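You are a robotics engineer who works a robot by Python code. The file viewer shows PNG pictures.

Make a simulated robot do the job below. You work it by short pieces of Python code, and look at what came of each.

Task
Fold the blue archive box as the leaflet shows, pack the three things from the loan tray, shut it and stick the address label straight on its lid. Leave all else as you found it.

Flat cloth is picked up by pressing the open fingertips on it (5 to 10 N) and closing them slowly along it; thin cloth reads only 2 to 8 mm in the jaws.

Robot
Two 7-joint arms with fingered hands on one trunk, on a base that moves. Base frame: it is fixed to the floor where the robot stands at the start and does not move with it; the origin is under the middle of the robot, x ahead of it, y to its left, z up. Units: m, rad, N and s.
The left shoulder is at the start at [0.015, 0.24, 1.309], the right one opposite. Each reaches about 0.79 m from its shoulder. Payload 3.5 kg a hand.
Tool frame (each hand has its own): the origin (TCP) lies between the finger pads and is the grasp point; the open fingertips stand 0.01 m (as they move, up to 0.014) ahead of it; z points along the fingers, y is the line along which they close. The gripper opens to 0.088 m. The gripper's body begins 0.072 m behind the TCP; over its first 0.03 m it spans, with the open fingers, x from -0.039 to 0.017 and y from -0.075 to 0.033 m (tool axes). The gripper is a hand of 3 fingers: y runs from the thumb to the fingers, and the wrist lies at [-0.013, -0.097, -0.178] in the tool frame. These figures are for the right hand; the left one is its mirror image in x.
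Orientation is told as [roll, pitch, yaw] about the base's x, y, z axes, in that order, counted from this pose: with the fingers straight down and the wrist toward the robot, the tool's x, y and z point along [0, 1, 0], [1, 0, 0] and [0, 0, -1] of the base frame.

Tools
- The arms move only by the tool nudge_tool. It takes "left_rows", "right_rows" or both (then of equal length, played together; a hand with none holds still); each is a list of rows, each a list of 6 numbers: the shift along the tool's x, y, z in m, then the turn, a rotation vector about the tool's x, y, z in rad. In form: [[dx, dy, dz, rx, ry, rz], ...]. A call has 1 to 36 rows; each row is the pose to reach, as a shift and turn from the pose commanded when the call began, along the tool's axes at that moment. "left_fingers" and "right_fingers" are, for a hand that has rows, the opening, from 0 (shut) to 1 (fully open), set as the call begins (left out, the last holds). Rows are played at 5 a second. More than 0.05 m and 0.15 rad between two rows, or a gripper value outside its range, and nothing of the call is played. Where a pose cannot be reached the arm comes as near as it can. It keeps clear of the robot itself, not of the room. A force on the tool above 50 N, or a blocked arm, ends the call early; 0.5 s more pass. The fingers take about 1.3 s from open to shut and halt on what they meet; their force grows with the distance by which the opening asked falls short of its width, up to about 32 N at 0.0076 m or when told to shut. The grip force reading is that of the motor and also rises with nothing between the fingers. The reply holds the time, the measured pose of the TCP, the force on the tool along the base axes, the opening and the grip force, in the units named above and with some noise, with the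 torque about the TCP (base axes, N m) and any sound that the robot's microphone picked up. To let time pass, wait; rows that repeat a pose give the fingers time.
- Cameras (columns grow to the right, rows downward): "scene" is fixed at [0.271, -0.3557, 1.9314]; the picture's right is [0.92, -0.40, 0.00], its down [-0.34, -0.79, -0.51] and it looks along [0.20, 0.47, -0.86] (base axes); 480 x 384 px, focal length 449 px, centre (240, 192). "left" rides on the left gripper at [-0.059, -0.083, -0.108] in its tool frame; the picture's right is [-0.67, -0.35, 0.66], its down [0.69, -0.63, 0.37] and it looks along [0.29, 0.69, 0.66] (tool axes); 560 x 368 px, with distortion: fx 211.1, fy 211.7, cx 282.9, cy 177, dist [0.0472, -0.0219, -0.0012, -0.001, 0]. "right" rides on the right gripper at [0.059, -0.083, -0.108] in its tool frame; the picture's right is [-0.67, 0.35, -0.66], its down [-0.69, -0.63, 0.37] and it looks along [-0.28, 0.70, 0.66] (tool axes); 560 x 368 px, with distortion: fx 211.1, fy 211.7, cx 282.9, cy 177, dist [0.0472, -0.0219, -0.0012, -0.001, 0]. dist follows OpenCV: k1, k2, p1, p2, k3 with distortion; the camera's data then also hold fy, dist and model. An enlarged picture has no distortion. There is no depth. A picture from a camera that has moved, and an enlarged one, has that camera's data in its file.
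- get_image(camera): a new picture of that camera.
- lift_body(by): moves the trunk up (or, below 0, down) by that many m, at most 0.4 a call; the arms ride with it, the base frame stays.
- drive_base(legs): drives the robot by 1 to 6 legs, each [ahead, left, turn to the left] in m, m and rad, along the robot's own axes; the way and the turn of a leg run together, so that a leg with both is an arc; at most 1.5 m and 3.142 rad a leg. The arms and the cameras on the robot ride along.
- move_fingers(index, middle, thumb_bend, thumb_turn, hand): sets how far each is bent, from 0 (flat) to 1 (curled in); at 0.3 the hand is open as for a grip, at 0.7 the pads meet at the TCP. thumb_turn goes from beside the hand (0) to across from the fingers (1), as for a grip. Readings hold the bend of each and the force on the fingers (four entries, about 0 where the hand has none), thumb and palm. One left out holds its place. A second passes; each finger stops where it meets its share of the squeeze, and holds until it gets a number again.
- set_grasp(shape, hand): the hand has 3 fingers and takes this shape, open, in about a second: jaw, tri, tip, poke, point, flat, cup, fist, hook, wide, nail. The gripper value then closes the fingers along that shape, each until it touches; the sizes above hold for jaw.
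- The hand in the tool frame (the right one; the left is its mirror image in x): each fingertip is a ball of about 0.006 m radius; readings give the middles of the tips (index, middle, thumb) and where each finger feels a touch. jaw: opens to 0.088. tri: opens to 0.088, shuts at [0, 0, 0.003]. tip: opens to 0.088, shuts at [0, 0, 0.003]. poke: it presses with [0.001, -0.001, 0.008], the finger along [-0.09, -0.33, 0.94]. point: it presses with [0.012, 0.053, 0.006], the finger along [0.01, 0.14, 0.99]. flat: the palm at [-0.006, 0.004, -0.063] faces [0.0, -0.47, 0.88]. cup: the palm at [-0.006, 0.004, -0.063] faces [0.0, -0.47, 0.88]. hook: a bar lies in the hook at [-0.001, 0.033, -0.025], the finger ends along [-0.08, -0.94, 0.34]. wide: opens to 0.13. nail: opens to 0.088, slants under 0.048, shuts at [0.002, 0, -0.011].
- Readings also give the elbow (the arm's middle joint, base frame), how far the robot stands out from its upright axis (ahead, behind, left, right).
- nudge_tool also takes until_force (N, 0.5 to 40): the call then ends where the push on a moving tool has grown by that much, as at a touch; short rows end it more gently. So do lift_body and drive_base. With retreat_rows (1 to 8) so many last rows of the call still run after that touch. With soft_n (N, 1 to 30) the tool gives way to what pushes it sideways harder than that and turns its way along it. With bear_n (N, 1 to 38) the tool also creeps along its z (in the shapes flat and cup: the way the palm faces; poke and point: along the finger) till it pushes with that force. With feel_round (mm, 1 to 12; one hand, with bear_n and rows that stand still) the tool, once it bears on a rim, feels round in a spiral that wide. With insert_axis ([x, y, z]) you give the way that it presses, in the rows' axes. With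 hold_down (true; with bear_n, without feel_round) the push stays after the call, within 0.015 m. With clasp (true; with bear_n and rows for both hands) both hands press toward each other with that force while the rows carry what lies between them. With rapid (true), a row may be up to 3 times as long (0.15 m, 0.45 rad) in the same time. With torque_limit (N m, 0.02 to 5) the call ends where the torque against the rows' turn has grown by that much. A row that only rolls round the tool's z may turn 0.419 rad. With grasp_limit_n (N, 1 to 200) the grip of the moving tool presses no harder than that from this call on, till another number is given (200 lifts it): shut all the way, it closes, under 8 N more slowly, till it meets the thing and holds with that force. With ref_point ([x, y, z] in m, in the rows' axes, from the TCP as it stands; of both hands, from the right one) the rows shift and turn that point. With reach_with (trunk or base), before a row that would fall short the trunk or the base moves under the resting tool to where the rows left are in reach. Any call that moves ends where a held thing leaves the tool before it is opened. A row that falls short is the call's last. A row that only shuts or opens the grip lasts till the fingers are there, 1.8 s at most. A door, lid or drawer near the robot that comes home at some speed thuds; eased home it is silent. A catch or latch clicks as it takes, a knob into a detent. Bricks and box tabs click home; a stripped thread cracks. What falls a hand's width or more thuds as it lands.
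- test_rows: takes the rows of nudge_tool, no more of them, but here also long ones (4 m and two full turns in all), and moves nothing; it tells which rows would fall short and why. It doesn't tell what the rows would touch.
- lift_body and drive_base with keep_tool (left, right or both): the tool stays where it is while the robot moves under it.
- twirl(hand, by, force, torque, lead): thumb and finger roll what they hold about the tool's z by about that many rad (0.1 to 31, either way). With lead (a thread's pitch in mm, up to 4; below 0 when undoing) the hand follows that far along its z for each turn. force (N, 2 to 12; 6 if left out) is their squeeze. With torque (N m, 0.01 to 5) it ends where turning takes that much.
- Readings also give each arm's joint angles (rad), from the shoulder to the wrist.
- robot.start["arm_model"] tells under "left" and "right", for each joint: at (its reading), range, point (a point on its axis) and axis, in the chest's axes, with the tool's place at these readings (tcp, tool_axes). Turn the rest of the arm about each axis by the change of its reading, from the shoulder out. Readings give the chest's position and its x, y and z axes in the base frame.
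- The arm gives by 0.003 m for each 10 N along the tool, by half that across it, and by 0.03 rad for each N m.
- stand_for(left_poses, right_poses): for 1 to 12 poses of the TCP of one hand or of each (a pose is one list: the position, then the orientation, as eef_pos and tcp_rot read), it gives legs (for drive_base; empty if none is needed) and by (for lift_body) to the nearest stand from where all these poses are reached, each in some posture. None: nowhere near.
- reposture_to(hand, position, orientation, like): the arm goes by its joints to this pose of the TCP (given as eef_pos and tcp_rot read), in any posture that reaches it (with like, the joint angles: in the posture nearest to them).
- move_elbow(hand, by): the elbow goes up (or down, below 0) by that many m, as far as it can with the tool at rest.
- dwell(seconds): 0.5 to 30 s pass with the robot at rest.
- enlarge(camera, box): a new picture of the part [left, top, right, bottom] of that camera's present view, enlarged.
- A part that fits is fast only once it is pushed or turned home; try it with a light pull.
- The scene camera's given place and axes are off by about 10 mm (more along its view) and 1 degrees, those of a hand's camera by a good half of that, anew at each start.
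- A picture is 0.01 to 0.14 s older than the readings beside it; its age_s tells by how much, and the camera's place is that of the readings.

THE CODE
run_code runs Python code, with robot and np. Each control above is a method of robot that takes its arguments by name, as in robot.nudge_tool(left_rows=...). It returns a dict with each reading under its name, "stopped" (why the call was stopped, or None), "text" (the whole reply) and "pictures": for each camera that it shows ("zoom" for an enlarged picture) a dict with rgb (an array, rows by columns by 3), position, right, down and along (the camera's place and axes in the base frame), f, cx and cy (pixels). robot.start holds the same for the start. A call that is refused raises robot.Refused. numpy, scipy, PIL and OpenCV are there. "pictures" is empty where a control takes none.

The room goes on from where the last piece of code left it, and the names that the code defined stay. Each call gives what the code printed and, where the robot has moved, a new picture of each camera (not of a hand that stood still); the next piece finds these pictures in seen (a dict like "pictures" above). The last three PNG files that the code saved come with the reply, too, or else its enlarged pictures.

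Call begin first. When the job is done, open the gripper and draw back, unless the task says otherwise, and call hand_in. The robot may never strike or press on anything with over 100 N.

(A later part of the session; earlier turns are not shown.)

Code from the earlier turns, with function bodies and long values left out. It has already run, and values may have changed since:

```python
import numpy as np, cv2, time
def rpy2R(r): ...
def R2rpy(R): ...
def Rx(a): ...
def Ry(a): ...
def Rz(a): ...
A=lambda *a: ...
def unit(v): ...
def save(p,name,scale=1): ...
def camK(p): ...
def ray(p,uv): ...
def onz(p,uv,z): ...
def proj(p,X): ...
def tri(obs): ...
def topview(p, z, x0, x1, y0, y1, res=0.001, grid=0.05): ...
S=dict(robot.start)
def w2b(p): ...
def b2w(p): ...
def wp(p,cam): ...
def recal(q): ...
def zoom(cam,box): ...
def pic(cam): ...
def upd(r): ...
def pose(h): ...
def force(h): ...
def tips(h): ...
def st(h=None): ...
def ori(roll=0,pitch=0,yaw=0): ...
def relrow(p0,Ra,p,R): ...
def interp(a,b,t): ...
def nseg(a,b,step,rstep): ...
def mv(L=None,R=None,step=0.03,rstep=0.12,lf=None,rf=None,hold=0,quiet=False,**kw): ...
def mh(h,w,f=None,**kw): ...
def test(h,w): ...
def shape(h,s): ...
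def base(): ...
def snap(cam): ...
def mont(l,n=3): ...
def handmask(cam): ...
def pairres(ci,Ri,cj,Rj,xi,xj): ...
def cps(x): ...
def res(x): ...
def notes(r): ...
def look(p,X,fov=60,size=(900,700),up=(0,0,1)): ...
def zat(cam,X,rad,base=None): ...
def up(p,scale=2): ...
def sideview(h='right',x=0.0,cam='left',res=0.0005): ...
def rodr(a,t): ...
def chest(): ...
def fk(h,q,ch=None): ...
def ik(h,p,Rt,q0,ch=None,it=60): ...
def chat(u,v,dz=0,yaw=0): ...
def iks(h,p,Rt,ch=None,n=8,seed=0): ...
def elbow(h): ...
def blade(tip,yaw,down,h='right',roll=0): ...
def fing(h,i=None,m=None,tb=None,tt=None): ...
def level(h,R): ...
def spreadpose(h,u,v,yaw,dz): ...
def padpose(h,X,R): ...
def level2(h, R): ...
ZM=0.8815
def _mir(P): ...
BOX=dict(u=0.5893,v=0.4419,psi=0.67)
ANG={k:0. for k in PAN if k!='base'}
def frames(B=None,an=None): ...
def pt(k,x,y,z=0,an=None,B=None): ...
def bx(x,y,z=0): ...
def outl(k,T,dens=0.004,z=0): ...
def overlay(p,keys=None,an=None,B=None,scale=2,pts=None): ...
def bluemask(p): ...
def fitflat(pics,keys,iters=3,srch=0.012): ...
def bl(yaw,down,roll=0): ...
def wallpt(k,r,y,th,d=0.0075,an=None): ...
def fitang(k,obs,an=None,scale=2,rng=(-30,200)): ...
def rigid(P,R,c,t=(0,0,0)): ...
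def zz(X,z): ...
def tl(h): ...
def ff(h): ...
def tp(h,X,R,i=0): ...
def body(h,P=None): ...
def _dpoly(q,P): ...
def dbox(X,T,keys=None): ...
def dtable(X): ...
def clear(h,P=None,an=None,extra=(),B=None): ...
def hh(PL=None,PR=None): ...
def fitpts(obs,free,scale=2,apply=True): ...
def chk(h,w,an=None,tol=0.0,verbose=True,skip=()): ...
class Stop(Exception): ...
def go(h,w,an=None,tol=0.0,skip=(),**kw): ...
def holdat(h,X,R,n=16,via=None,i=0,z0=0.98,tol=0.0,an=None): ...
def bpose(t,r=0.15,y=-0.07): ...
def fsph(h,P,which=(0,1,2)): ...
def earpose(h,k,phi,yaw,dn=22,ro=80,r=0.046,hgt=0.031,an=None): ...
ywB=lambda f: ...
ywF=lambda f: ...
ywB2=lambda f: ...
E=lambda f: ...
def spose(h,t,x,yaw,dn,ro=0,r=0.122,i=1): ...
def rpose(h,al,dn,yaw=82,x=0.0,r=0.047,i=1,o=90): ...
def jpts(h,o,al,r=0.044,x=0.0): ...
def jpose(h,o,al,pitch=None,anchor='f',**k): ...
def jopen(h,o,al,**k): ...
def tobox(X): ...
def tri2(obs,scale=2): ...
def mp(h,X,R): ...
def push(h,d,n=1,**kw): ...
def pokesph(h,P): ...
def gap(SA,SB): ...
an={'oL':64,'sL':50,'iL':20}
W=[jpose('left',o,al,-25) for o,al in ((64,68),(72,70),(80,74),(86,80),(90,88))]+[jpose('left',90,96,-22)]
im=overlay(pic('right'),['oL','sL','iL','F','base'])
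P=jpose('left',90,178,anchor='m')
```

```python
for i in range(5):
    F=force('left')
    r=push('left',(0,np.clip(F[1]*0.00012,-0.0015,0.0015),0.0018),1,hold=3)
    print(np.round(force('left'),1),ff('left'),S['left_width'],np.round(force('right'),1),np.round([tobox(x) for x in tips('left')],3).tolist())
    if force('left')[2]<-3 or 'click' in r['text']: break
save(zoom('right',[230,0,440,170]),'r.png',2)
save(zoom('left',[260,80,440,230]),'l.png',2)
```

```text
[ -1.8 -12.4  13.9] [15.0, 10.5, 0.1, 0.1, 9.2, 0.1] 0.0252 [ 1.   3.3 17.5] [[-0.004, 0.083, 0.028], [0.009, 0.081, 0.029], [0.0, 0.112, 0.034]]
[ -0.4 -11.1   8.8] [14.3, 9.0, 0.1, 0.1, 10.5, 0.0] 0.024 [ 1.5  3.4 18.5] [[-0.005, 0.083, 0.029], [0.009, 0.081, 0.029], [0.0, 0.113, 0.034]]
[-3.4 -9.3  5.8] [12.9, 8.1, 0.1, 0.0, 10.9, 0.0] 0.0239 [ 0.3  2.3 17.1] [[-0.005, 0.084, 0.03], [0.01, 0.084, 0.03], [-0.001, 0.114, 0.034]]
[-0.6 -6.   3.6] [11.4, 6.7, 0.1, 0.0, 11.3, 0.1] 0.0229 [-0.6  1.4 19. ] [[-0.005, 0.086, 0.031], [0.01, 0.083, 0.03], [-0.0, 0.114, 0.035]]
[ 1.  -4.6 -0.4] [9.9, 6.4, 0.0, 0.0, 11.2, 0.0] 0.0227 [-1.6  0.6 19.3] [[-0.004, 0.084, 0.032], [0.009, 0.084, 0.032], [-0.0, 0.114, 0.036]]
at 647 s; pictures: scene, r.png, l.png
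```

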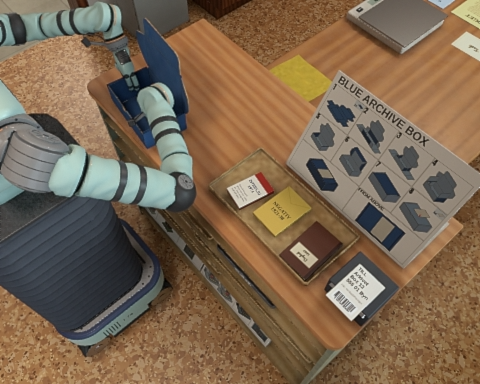

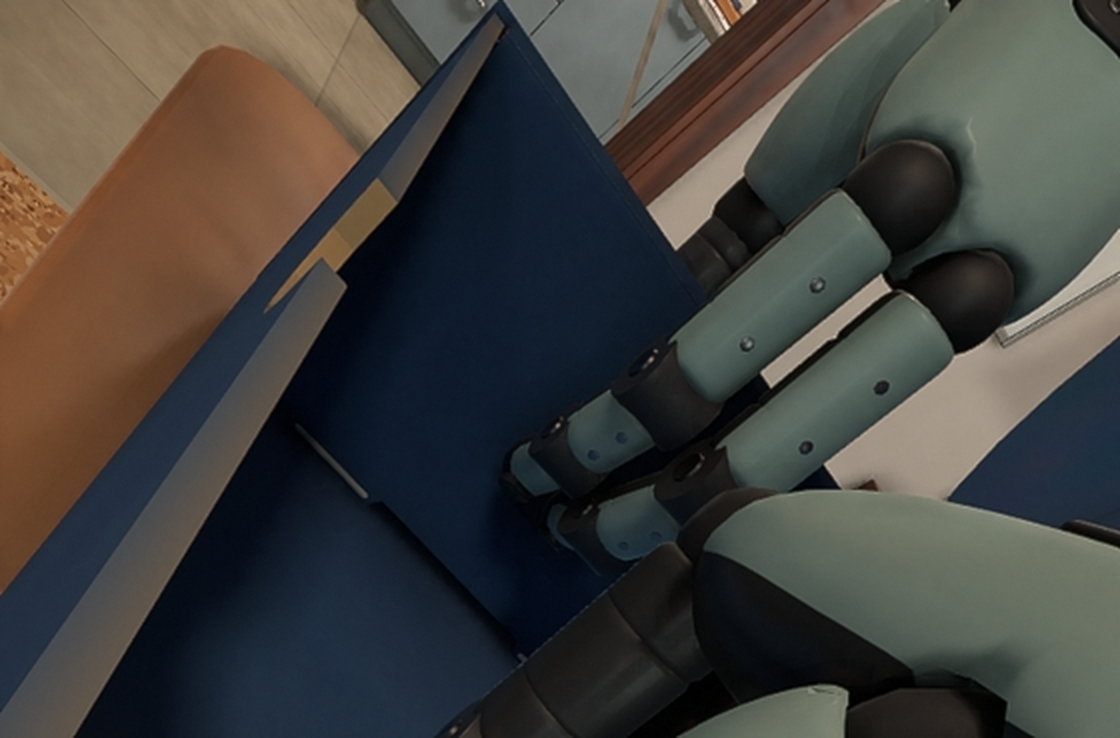

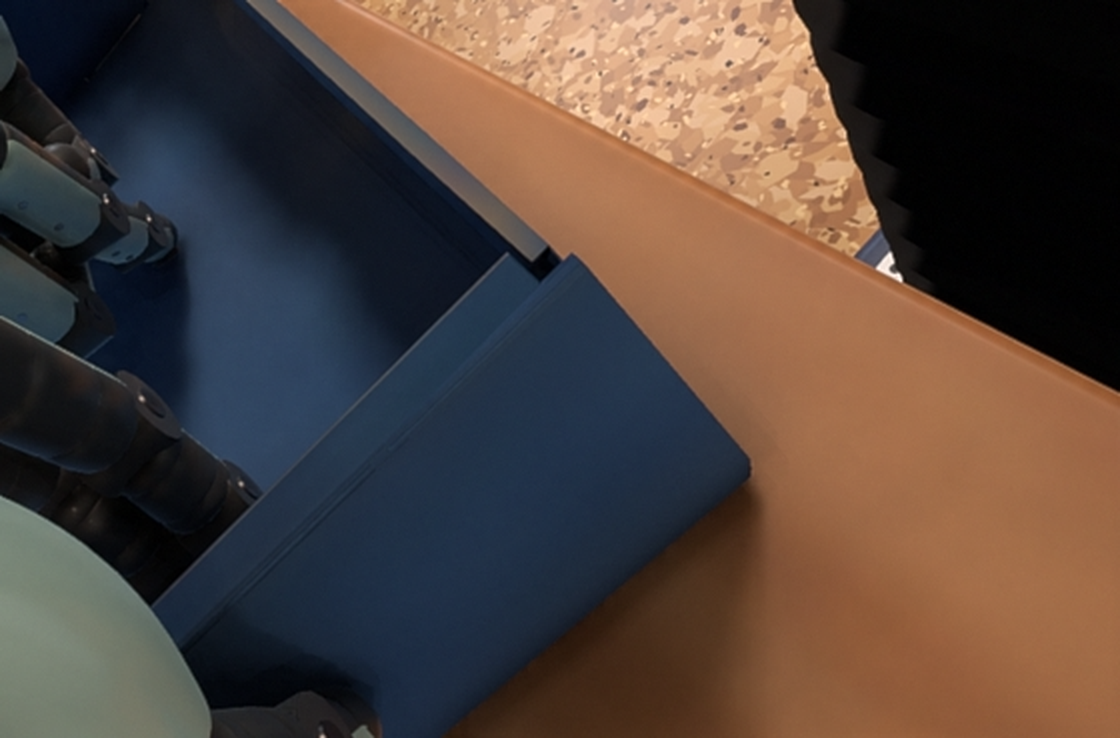

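```python
p=zoom('right',[262,80,342,160]); 
im=np.clip((np.asarray(p['rgb']).astype(float)/255)**0.55*255*1.15,0,255).astype(np.uint8); q=dict(p); q['rgb']=im; save(q,'r.png',2)
p1=zoom('right',[230,0,440,170]); 
for uv in ((297,425),(366,497),(383,503),(520,658)):
    print(uv,np.round(tobox(onz(p1,(np.array(uv)+.5)/2-.5,ZM+0.003)),4))
pl=zoom('left',[315,105,375,165]); 
im=np.clip((np.asarray(pl['rgb']).astype(float)/255)**0.6*255*1.1,0,255).astype(np.uint8); q=dict(pl); q['rgb']=im; save(q,'l.png',2)
ps=zat('scene',bx(0,0.1,0.04),0.09); im=np.clip((np.asarray(ps['rgb']).astype(float)/255)**0.6*255*1.1,0,255).astype(np.uint8); q=dict(ps); q['rgb']=im; save(q,'s.png',2)
```

```text
(297, 425) [-0.0443  0.0743  0.003 ]
(366, 497) [-0.0247  0.0739  0.003 ]
(383, 503) [-0.0206  0.0772  0.003 ]
(520, 658) [0.0251 0.0728 0.003 ]
at 647 s; pictures: r.png, l.png, s.png
```

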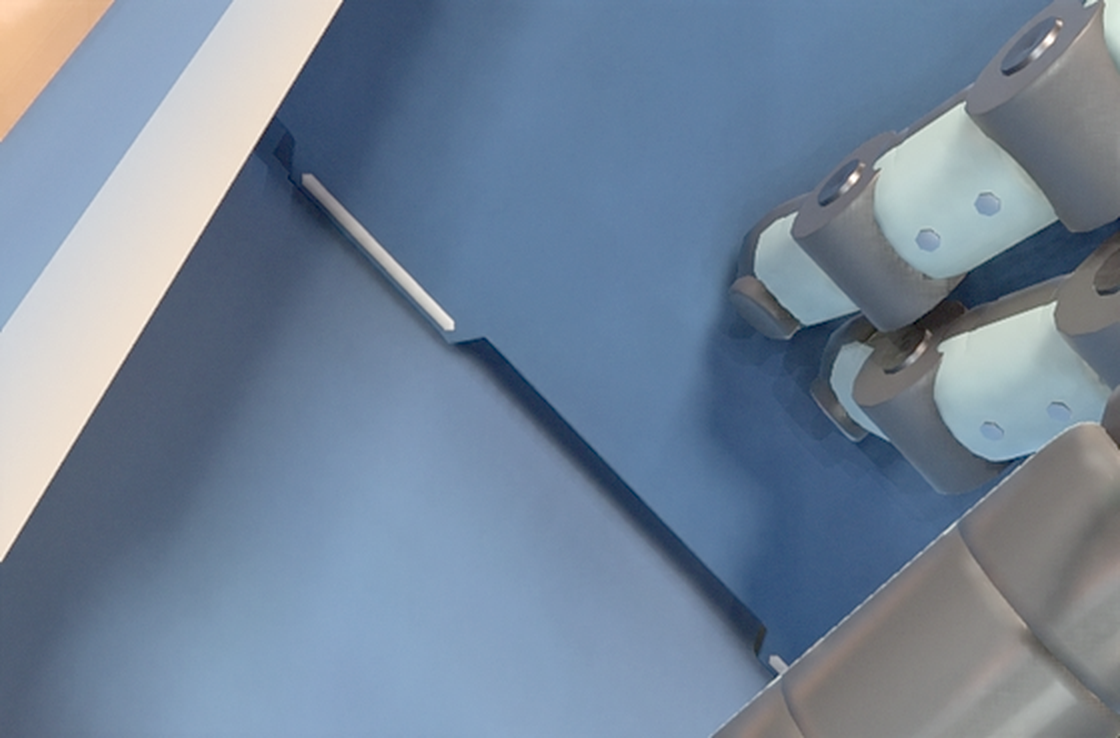

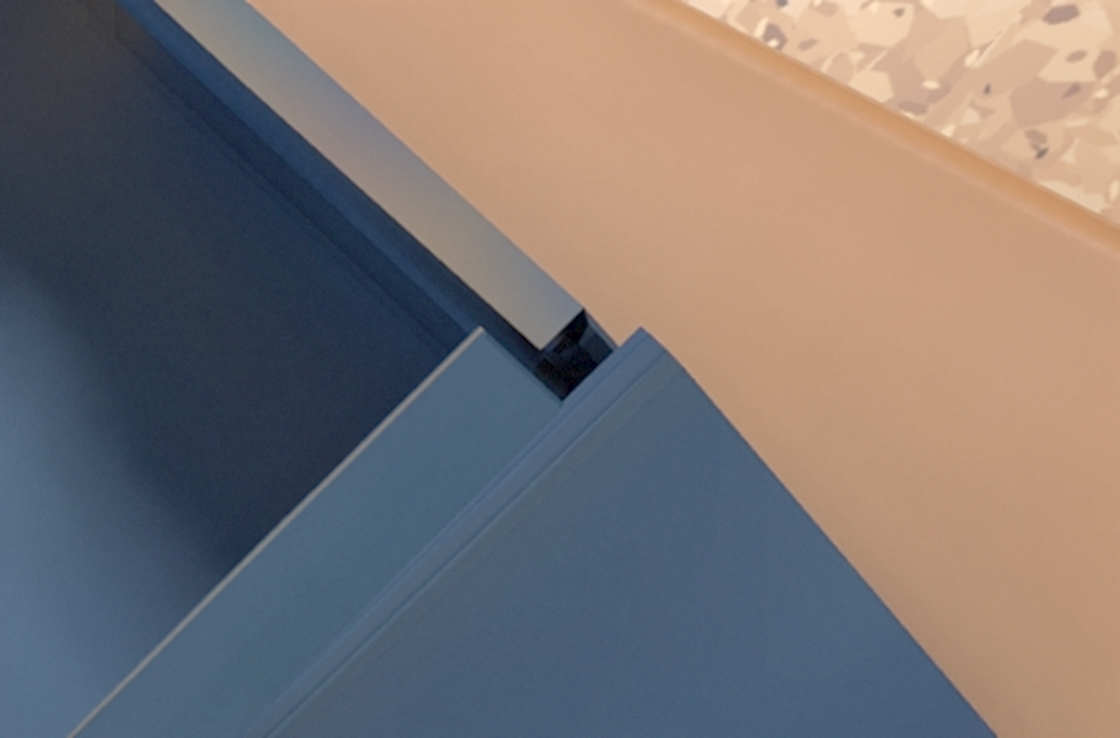

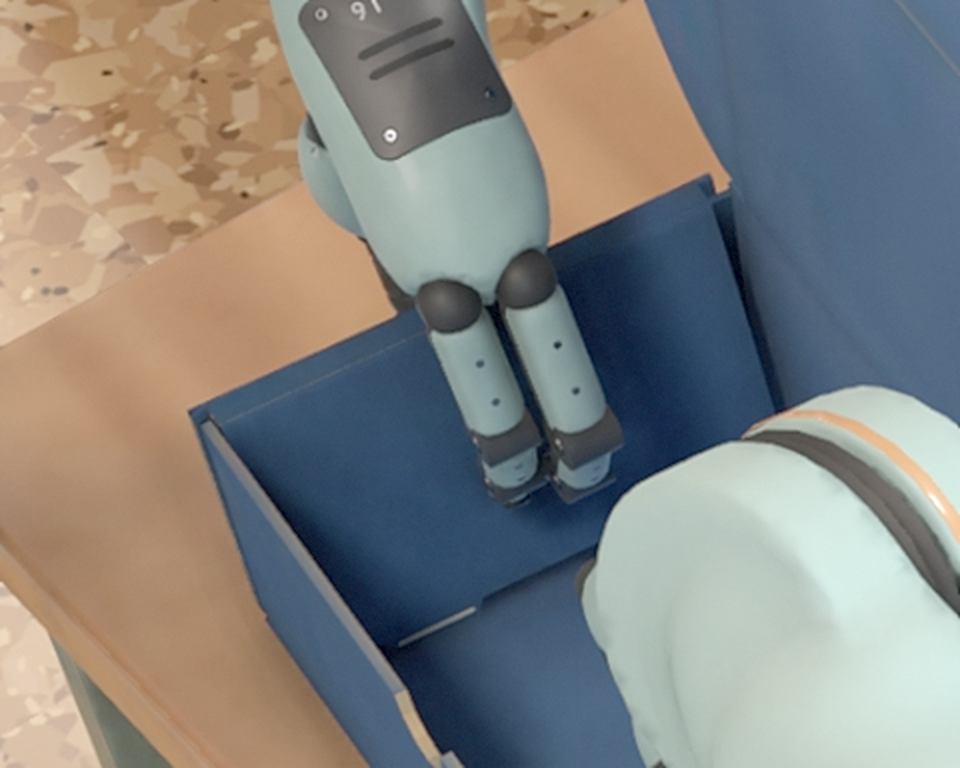

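```python
def lrep(h='left'):
    print(np.round(force(h),1),ff(h),S[h+'_width'],np.round(force('right' if h=='left' else 'left'),1),np.round([tobox(x) for x in tips(h)],3).tolist())
r=mv(L=(None,None),lf=0.40,hold=3,grasp_limit_n=12); lrep()
R=Rz(BOX['psi'])@ori(0,6,-90)
r=mv(L=(bx(0,0.093,0.028),R),step=0.002,hold=2); lrep()
r=mv(L=(bx(0,0.092,0.021),R),step=0.002,hold=2,until_force=6); lrep()
save(zoom('right',[230,0,440,170]),'r.png',2)
save(pic('left'),'l.png',2)
```

```text
[-0.4 -1.8  0.8] [1.4, 0.1, 0.2, 0.0, 0.0, 0.0] 0.0374 [-0.4  1.1 17.8] [[-0.005, 0.079, 0.03], [0.009, 0.077, 0.031], [0.001, 0.127, 0.035]]
[ 0.  -0.3  1.6] [0.6, 0.3, 0.0, 0.0, 0.1, 0.0] 0.0347 [-0.4  0.6 18.2] [[-0.004, 0.07, 0.022], [0.01, 0.071, 0.023], [0.001, 0.118, 0.029]]
[ 0.3 -0.6  0. ] [0.1, 0.3, 0.1, 0.0, 0.1, 0.1] 0.0362 [-0.2  1.6 17.5] [[-0.006, 0.07, 0.014], [0.009, 0.07, 0.014], [0.001, 0.117, 0.02]]
at 654 s; pictures: scene, left, r.png, l.png
```

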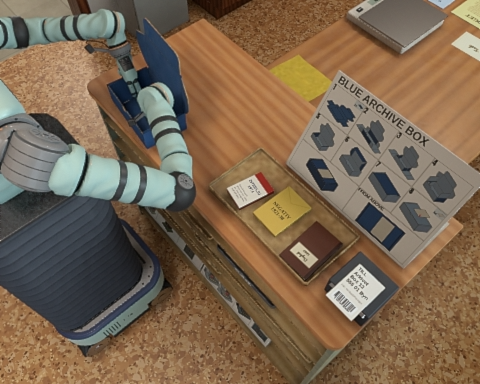

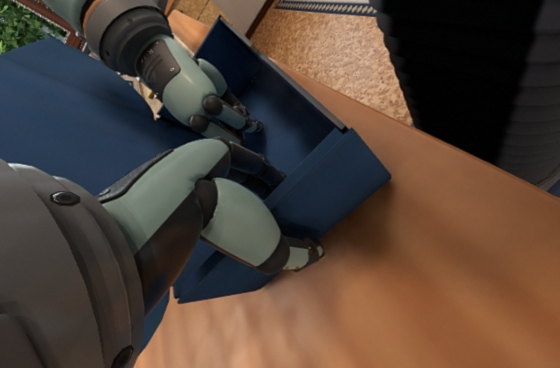

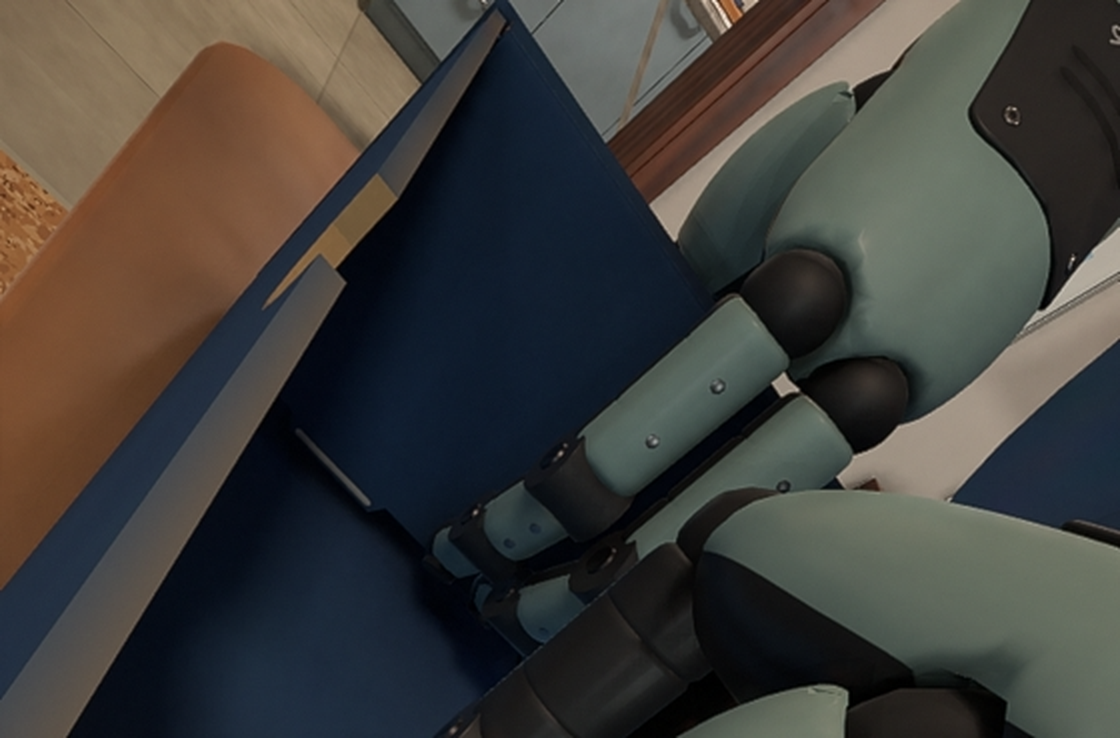

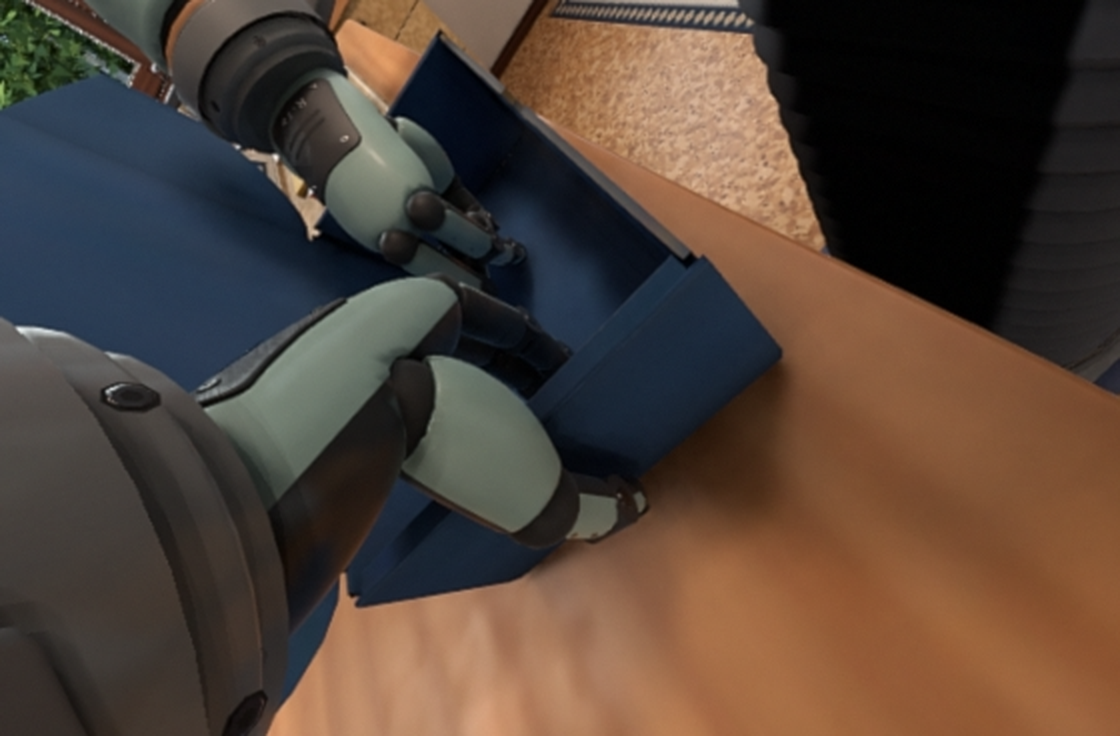

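```python
heard=[]
for lf,pit in ((0.33,4),(0.27,2),(0.21,0),(0.15,-2),(0.09,-4)):
    R=Rz(BOX['psi'])@ori(0,pit,-90); w=max(lf*0.088,S['left_width']-0.008)
    Pt=bx(0,0.1155,0.020); P=Pt-R@A(0,-(w/2+0.006),0.003)
    r=mv(L=(P,R),lf=lf,step=0.0015,hold=2,grasp_limit_n=18); lrep()
    if 'click' in r['text'] or r['stopped']: heard.append(notes(r)); break
    if abs(force('left')[1])>12: break
save(zoom('right',[230,0,440,170]),'r.png',2)
save(pic('left'),'l.png',2)
```

```text
[-0.4  0.9  0.5] [1.8, 1.3, 0.0, 0.1, 4.2, 0.0] 0.0246 [-0.2  1.1 17.8] [[-0.006, 0.077, 0.016], [0.008, 0.075, 0.017], [-0.002, 0.112, 0.021]]
[-0.1 -3.7 -0.3] [1.9, 1.3, 0.0, 0.0, 0.3, 0.1] 0.025 [ 0.6  1.6 17.1] [[-0.007, 0.078, 0.02], [0.008, 0.078, 0.019], [-0.002, 0.115, 0.022]]
[-1.8 -2.3  0.9] [3.6, 2.2, 0.1, 0.0, 4.1, 0.0] 0.0186 [ 0.5  0.3 18.2] [[-0.004, 0.085, 0.02], [0.01, 0.085, 0.019], [0.0, 0.113, 0.021]]
[-0.5 -2.2  0.2] [6.8, 4.0, 0.0, 0.1, 8.8, 0.1] 0.0155 [-0.8  0.4 18.4] [[-0.004, 0.09, 0.019], [0.011, 0.089, 0.02], [0.001, 0.112, 0.02]]
[ 1.2 -3.1 -1.6] [7.3, 3.7, 0.0, 0.0, 7.8, 0.0] 0.0103 [-1.2  1.1 17.6] [[-0.005, 0.095, 0.021], [0.009, 0.096, 0.02], [0.0, 0.113, 0.022]]
at 661 s; pictures: scene, left, r.png, l.png
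```

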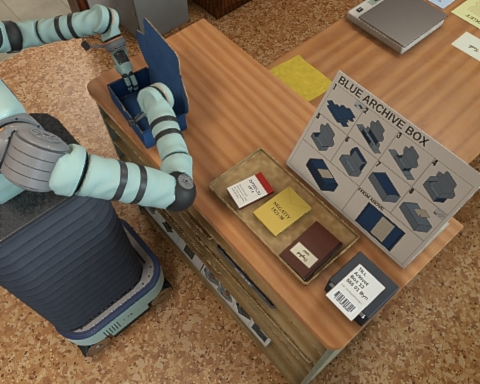

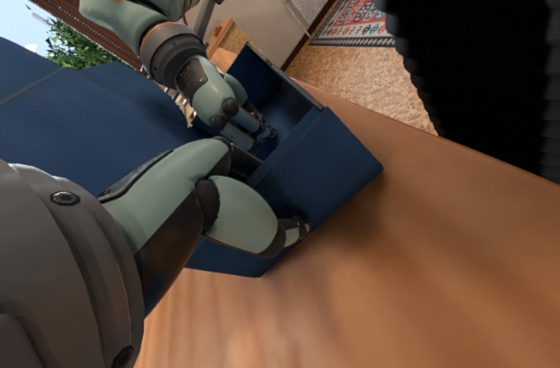

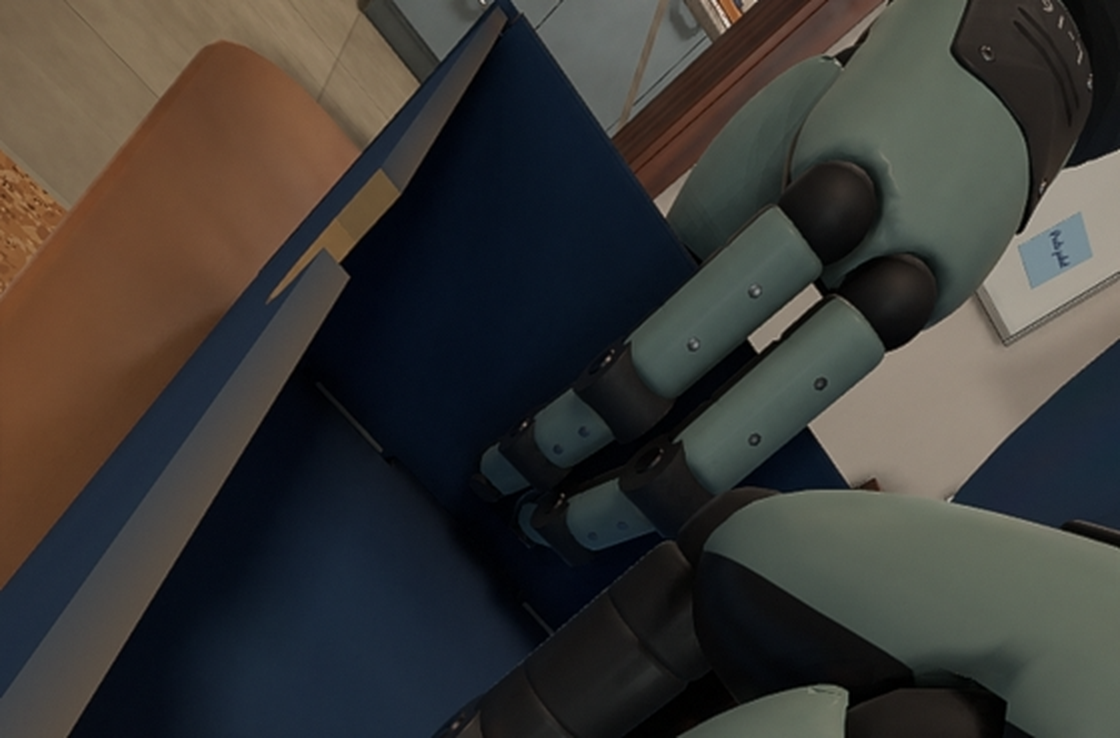

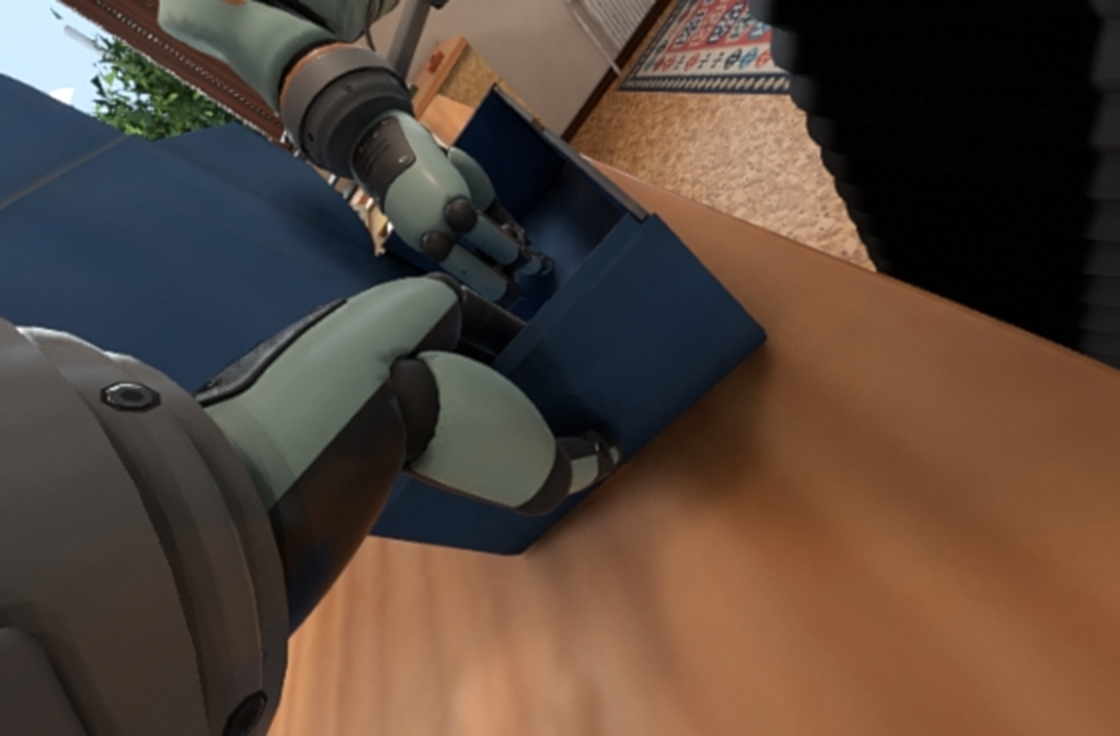

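```python
R=Rz(BOX['psi'])@ori(0,-2,-90)
r=mv(L=(pose('left')[0]+A(0,0.001,0),R),lf=0.0,step=0.001,hold=4,grasp_limit_n=18); lrep()
if 'click' not in r['text']:
    for i in range(4):
        r=push('left',(0,0,-0.0015),1,hold=2); lrep()
        if 'click' in r['text'] or force('left')[2]>8: break
save(zoom('right',[230,0,440,170]),'r.png',2)
save(pic('left'),'l.png',2)
```

```text
[ 1.3 -4.9 -2.1] [10.7, 5.5, 0.0, 0.0, 12.1, 0.0] 0.0094 [-1.5  2.8 17.8] [[-0.006, 0.097, 0.021], [0.009, 0.096, 0.021], [-0.001, 0.114, 0.022]]
[ 1.8 -4.8  0.1] [10.5, 6.2, 0.1, 0.0, 12.9, 0.0] 0.0093 [-1.4  1.  18.7] [[-0.006, 0.096, 0.021], [0.01, 0.095, 0.02], [0.0, 0.113, 0.021]]
[ 0.3 -3.1  0.8] [10.9, 6.3, 0.0, 0.1, 13.7, 0.1] 0.0093 [-0.7  1.6 17.8] [[-0.006, 0.096, 0.02], [0.01, 0.095, 0.02], [-0.001, 0.112, 0.022]]
[ 1.  -4.   4.1] [10.7, 7.3, 0.0, 0.0, 14.3, 0.0] 0.0092 [ 0.1  3.1 16.9] [[-0.006, 0.096, 0.019], [0.009, 0.096, 0.019], [-0.001, 0.112, 0.02]]
[ 1.3 -3.6  6.5] [10.7, 7.2, 0.1, 0.1, 14.9, 0.0] 0.0092 [ 0.8  1.6 18.9] [[-0.006, 0.096, 0.018], [0.01, 0.096, 0.019], [-0.001, 0.112, 0.02]]
at 666 s; pictures: scene, r.png, l.png
```

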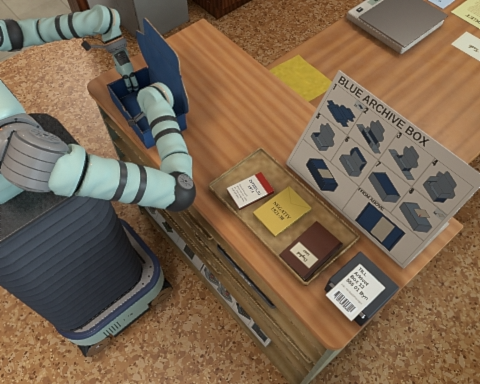

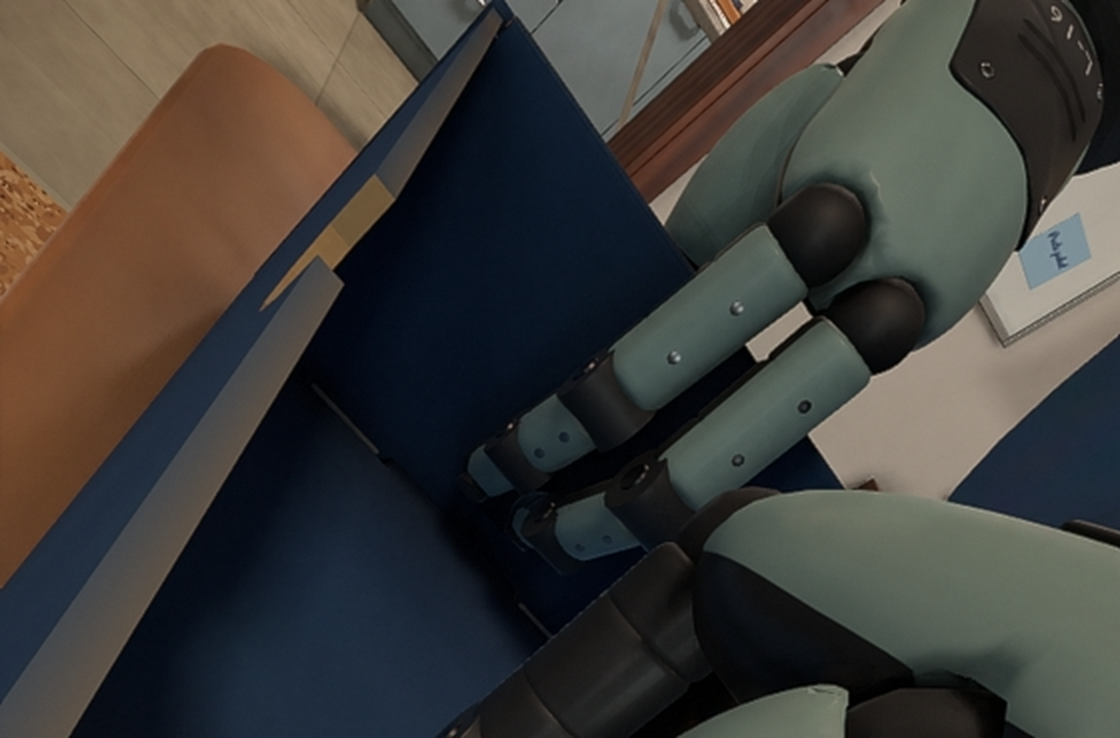

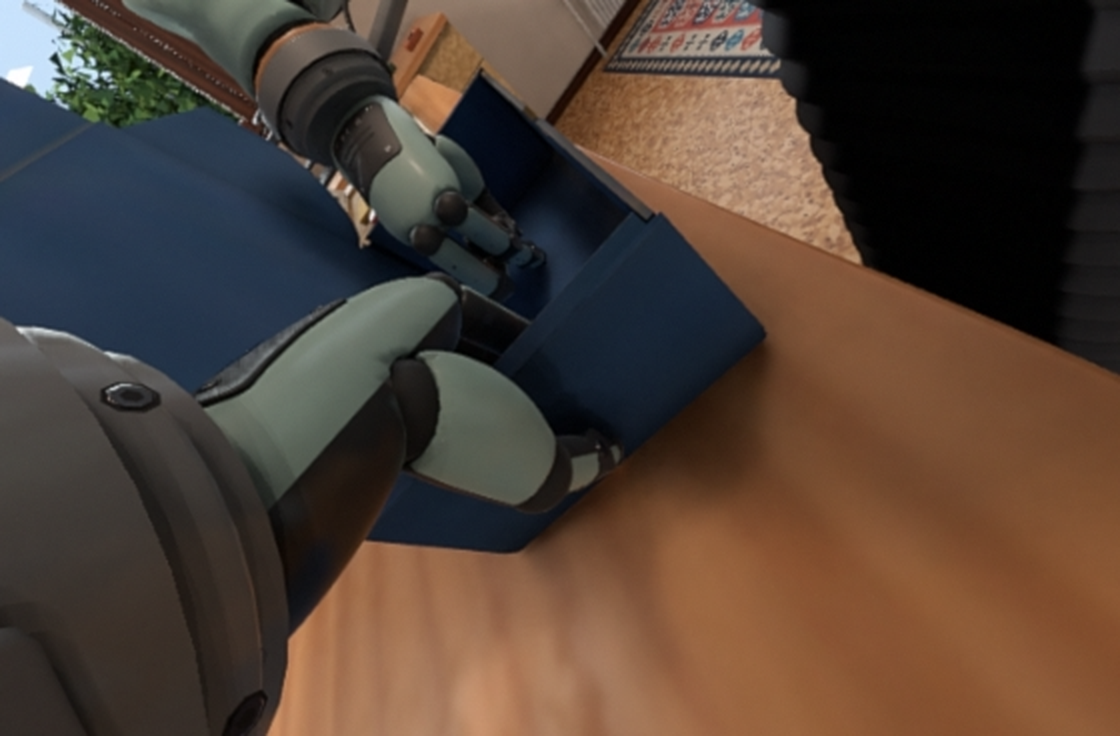

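```python
def gsave(p,name,g=0.55,sc=2):
    q=dict(p); q['rgb']=np.clip((np.asarray(p['rgb']).astype(float)/255)**g*255*1.1,0,255).astype(np.uint8); save(q,name,sc)
r=push('left',(0,-0.0005,0.002),1,hold=2); lrep()
pr=zoom('right',[268,70,348,150]); gsave(pr,'r.png')
pl=zoom('left',[280,75,360,155]); gsave(pl,'l.png')
ps=zat('scene',bx(0,0.1,0.04),0.09); gsave(ps,'s.png')
pr2=zoom('right',[290,0,370,50])
```

```text
[ 2.3 -3.7  1.9] [10.6, 7.0, 0.1, 0.0, 14.5, 0.0] 0.0092 [-0.1  1.8 16.5] [[-0.006, 0.096, 0.019], [0.009, 0.096, 0.019], [-0.001, 0.112, 0.02]]
at 666 s; pictures: scene, r.png, l.png, s.png
```

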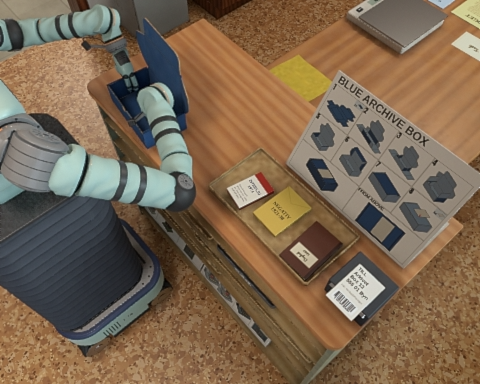

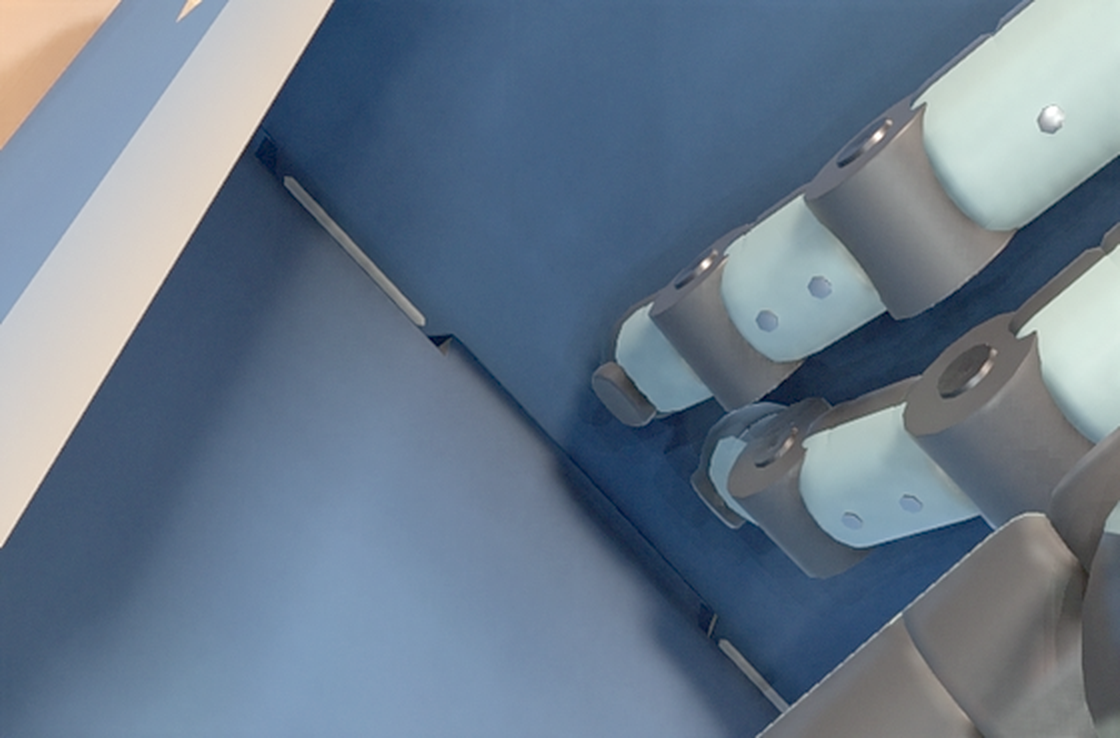

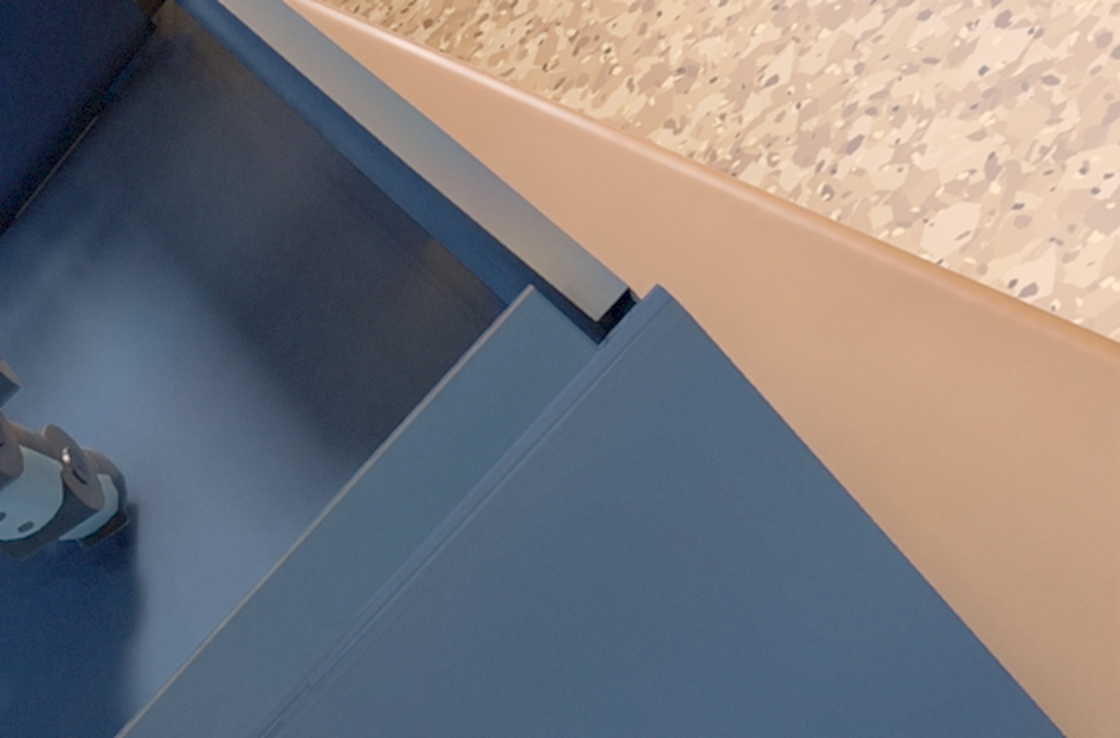

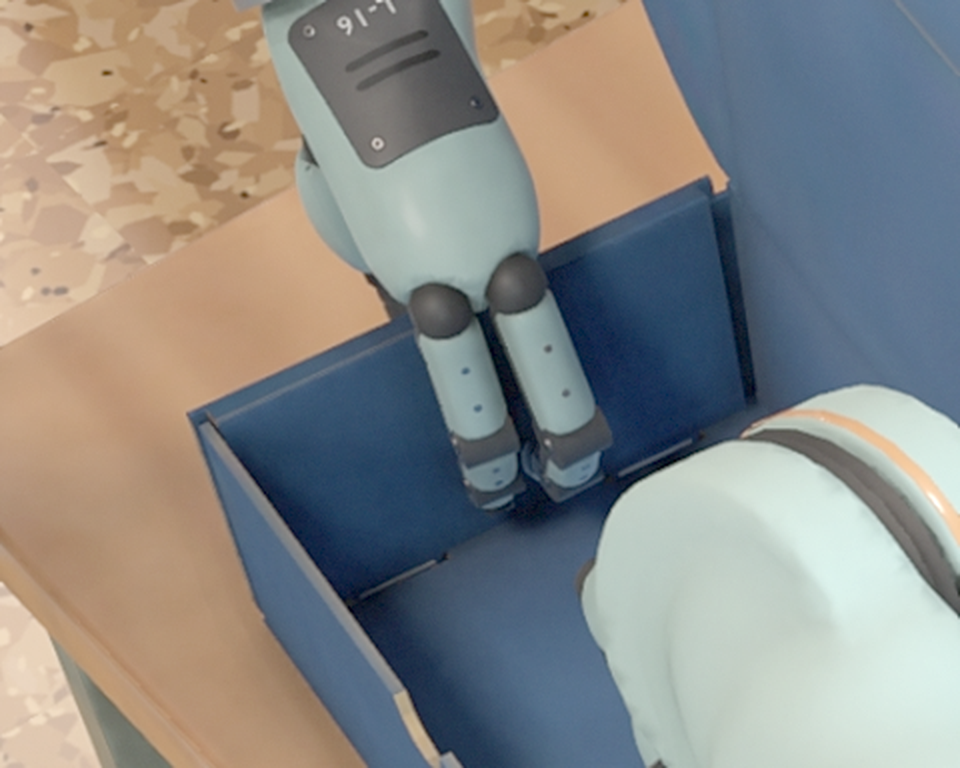

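```python
c_in=tri2([(pl,(530,285)),(ps,(216,424))]); c_out=tri2([(pl,(660,285)),(ps,(189,411))]); print(c_in,c_out)
for yaw in (35,45,55):
  for pit in (-10,-18):
    R=Rz(BOX['psi'])@ori(0,pit,yaw); P=tp('right',bx(-0.046,0.1035,0.077),R)
    print(yaw,pit,hh(None,P),clear('right',P),test('right',P)[:60])
```

```text
(array([-0.0635,  0.1   ,  0.0675]), array([0.0008, 0.0008])) (array([-0.0672,  0.1076,  0.0671]), array([0.0003, 0.0003]))
35 -10 (0.017, 'palm', 'knM') [(0.051, 'thb', 'sL'), (0.062, 'flange', 'F'), (0.064, 'knM', 'sL')] every row is in reach
right fingertips at the last pose, as 
35 -18 (0.025, 'palm', 'knM') [(0.048, 'thb', 'F'), (0.056, 'flange', 'F'), (0.067, 'knI', 'oL')] every row is in reach
right fingertips at the last pose, as 
45 -10 (0.015, 'palm', 'knM') [(0.051, 'thb', 'F'), (0.061, 'flange', 'F'), (0.064, 'knM', 'sL')] every row is in reach
right fingertips at the last pose, as 
45 -18 (0.023, 'palm', 'knM') [(0.047, 'thb', 'F'), (0.053, 'flange', 'F'), (0.067, 'knI', 'oL')] every row is in reach
right fingertips at the last pose, as 
55 -10 (0.015, 'palm', 'knM') [(0.052, 'thb', 'F'), (0.06, 'flange', 'F'), (0.064, 'knM', 'oL')] every row is in reach
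right fingertips at the last pose, as 
55 -18 (0.022, 'palm', 'knM') [(0.047, 'thb', 'F'), (0.051, 'flange', 'F'), (0.064, 'wrist0', 'F')] every row is in reach
right fingertips at the last pose, as 
at 666 s; pictures: scene
```

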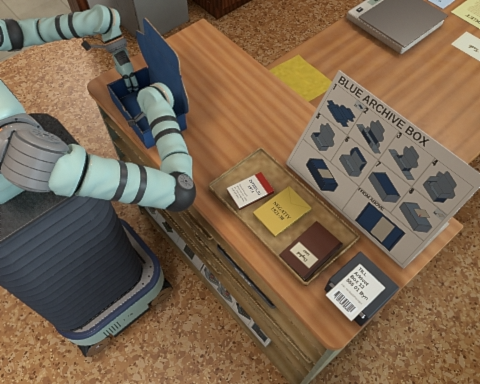

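```python
R=Rz(BOX['psi'])@ori(0,-18,35); Xr=bx(-0.047,0.1025,0.0)
p0,R0=pose('right')
W=[(p0+A(0,0,0.02),R0),(p0+A(0,0,0.10),R0),tp('right',bx(-0.05,0.04,0.105),R),tp('right',zz(Xr,ZM+0.09),R)]
for w in W: print(gap(list(body('right',w).items())and[(k,v) for k,v in body('right',w).items()]+pokesph('right',w),list(body('left').items())+fsph('left',pose('left'))))
go('right',W,step=0.02)
st(); print(tobox(tips('right')[0]))
save(pic('left'),'l.png',2); gsave(zat('scene',bx(0,0.1,0.06),0.1),'s.png')
```

```text
(0.078, 'pk3', 'f0_0.4')
(0.085, 'pk3', 'knI')
(0.025, 'pk6', 'cam')
(-0.012, 'pk0', 'palm')
right REACH: right hand would fall short: row 3, 4 (row 3: the arm would meet the robot's body; short by 0.019 m and 0.227 rad; the last pose is in reach with the trunk moved by -0.1 m; with reach_with the robot looks for a place from which the rows are in reach)
right fingertips at the last pose, as now bent (base frame): [[0.459, 0.661, 0.958], [0.452, 0.654, 0.995], [0.459, 0.664, 0.989]]
right clearance (-0.051, 'wrist', 'lid', 0) NOT OK
Traceback (most recent call last):
  File "code100", line 5, in <module>
    go('right',W,step=0.02)
    ~~^^^^^^^^^^^^^^^^^^^^^
Stop: check failed
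at 666 s; pictures: scene
```

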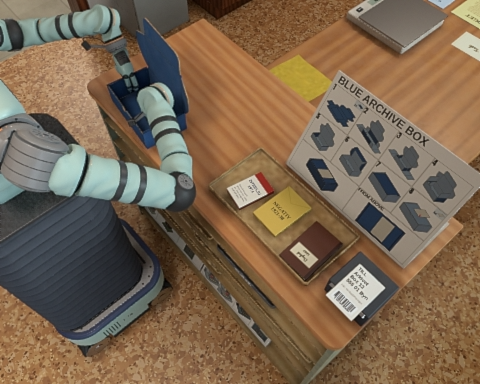

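```python
src=open('/workdir/lib1.py').read(); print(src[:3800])
R0=np.array([[0,1,0],[1,0,0],[0,0,-1.]]).T
st()
```

```text
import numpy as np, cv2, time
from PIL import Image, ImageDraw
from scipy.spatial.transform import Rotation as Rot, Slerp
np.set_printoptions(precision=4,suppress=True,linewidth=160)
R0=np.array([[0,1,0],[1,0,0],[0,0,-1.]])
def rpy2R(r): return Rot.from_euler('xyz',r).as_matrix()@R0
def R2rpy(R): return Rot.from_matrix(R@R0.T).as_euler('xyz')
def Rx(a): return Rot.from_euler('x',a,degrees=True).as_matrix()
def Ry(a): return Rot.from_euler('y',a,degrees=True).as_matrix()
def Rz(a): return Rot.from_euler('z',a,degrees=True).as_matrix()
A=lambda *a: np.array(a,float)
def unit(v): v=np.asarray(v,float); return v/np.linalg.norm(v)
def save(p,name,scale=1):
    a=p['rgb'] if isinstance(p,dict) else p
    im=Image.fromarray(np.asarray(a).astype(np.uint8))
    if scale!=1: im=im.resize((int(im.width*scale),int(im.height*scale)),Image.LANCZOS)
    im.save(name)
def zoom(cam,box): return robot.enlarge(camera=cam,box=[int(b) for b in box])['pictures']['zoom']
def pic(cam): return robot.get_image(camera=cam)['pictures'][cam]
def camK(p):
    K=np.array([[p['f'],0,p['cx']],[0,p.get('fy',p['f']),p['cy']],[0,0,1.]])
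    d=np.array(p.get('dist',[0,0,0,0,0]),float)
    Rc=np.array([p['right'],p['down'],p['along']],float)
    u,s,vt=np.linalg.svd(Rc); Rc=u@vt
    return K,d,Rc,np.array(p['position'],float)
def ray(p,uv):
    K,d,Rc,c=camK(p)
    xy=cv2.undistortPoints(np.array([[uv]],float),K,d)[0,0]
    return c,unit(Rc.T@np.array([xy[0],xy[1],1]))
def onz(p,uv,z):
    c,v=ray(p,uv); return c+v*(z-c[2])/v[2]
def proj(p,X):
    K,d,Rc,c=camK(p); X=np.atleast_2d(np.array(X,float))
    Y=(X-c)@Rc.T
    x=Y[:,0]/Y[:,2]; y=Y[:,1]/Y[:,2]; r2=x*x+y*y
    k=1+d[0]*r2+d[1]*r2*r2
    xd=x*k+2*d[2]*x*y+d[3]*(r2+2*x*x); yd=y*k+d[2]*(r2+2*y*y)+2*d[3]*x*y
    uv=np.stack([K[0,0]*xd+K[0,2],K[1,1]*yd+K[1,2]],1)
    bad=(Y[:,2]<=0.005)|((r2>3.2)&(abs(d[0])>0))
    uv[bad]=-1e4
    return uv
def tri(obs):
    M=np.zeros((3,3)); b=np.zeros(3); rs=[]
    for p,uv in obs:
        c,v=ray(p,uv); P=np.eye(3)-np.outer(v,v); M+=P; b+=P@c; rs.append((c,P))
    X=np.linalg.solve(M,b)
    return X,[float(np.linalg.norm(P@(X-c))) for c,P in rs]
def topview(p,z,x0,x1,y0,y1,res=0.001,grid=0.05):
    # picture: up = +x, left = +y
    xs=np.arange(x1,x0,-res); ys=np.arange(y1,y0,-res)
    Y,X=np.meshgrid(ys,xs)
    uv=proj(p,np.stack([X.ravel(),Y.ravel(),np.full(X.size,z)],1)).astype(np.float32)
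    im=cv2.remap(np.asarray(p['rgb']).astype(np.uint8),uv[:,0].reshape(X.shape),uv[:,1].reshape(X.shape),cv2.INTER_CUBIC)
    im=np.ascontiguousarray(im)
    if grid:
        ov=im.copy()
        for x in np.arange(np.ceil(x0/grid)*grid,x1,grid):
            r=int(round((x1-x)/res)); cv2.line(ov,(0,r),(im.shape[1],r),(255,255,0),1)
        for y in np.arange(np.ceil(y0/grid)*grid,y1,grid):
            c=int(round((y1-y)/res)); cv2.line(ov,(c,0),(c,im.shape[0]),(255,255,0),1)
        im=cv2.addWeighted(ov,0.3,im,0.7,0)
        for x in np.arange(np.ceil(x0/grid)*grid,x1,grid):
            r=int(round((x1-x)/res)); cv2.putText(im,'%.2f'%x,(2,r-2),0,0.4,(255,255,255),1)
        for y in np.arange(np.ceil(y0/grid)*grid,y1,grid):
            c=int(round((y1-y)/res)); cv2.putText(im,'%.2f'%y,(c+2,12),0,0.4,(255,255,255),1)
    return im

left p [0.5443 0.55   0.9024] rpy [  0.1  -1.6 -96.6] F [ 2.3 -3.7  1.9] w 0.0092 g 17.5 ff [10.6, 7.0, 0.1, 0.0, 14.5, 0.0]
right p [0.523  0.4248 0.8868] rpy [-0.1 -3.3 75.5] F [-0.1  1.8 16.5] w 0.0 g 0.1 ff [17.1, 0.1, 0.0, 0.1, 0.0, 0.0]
at 666 s; pictures: none, as the robot has not moved
```

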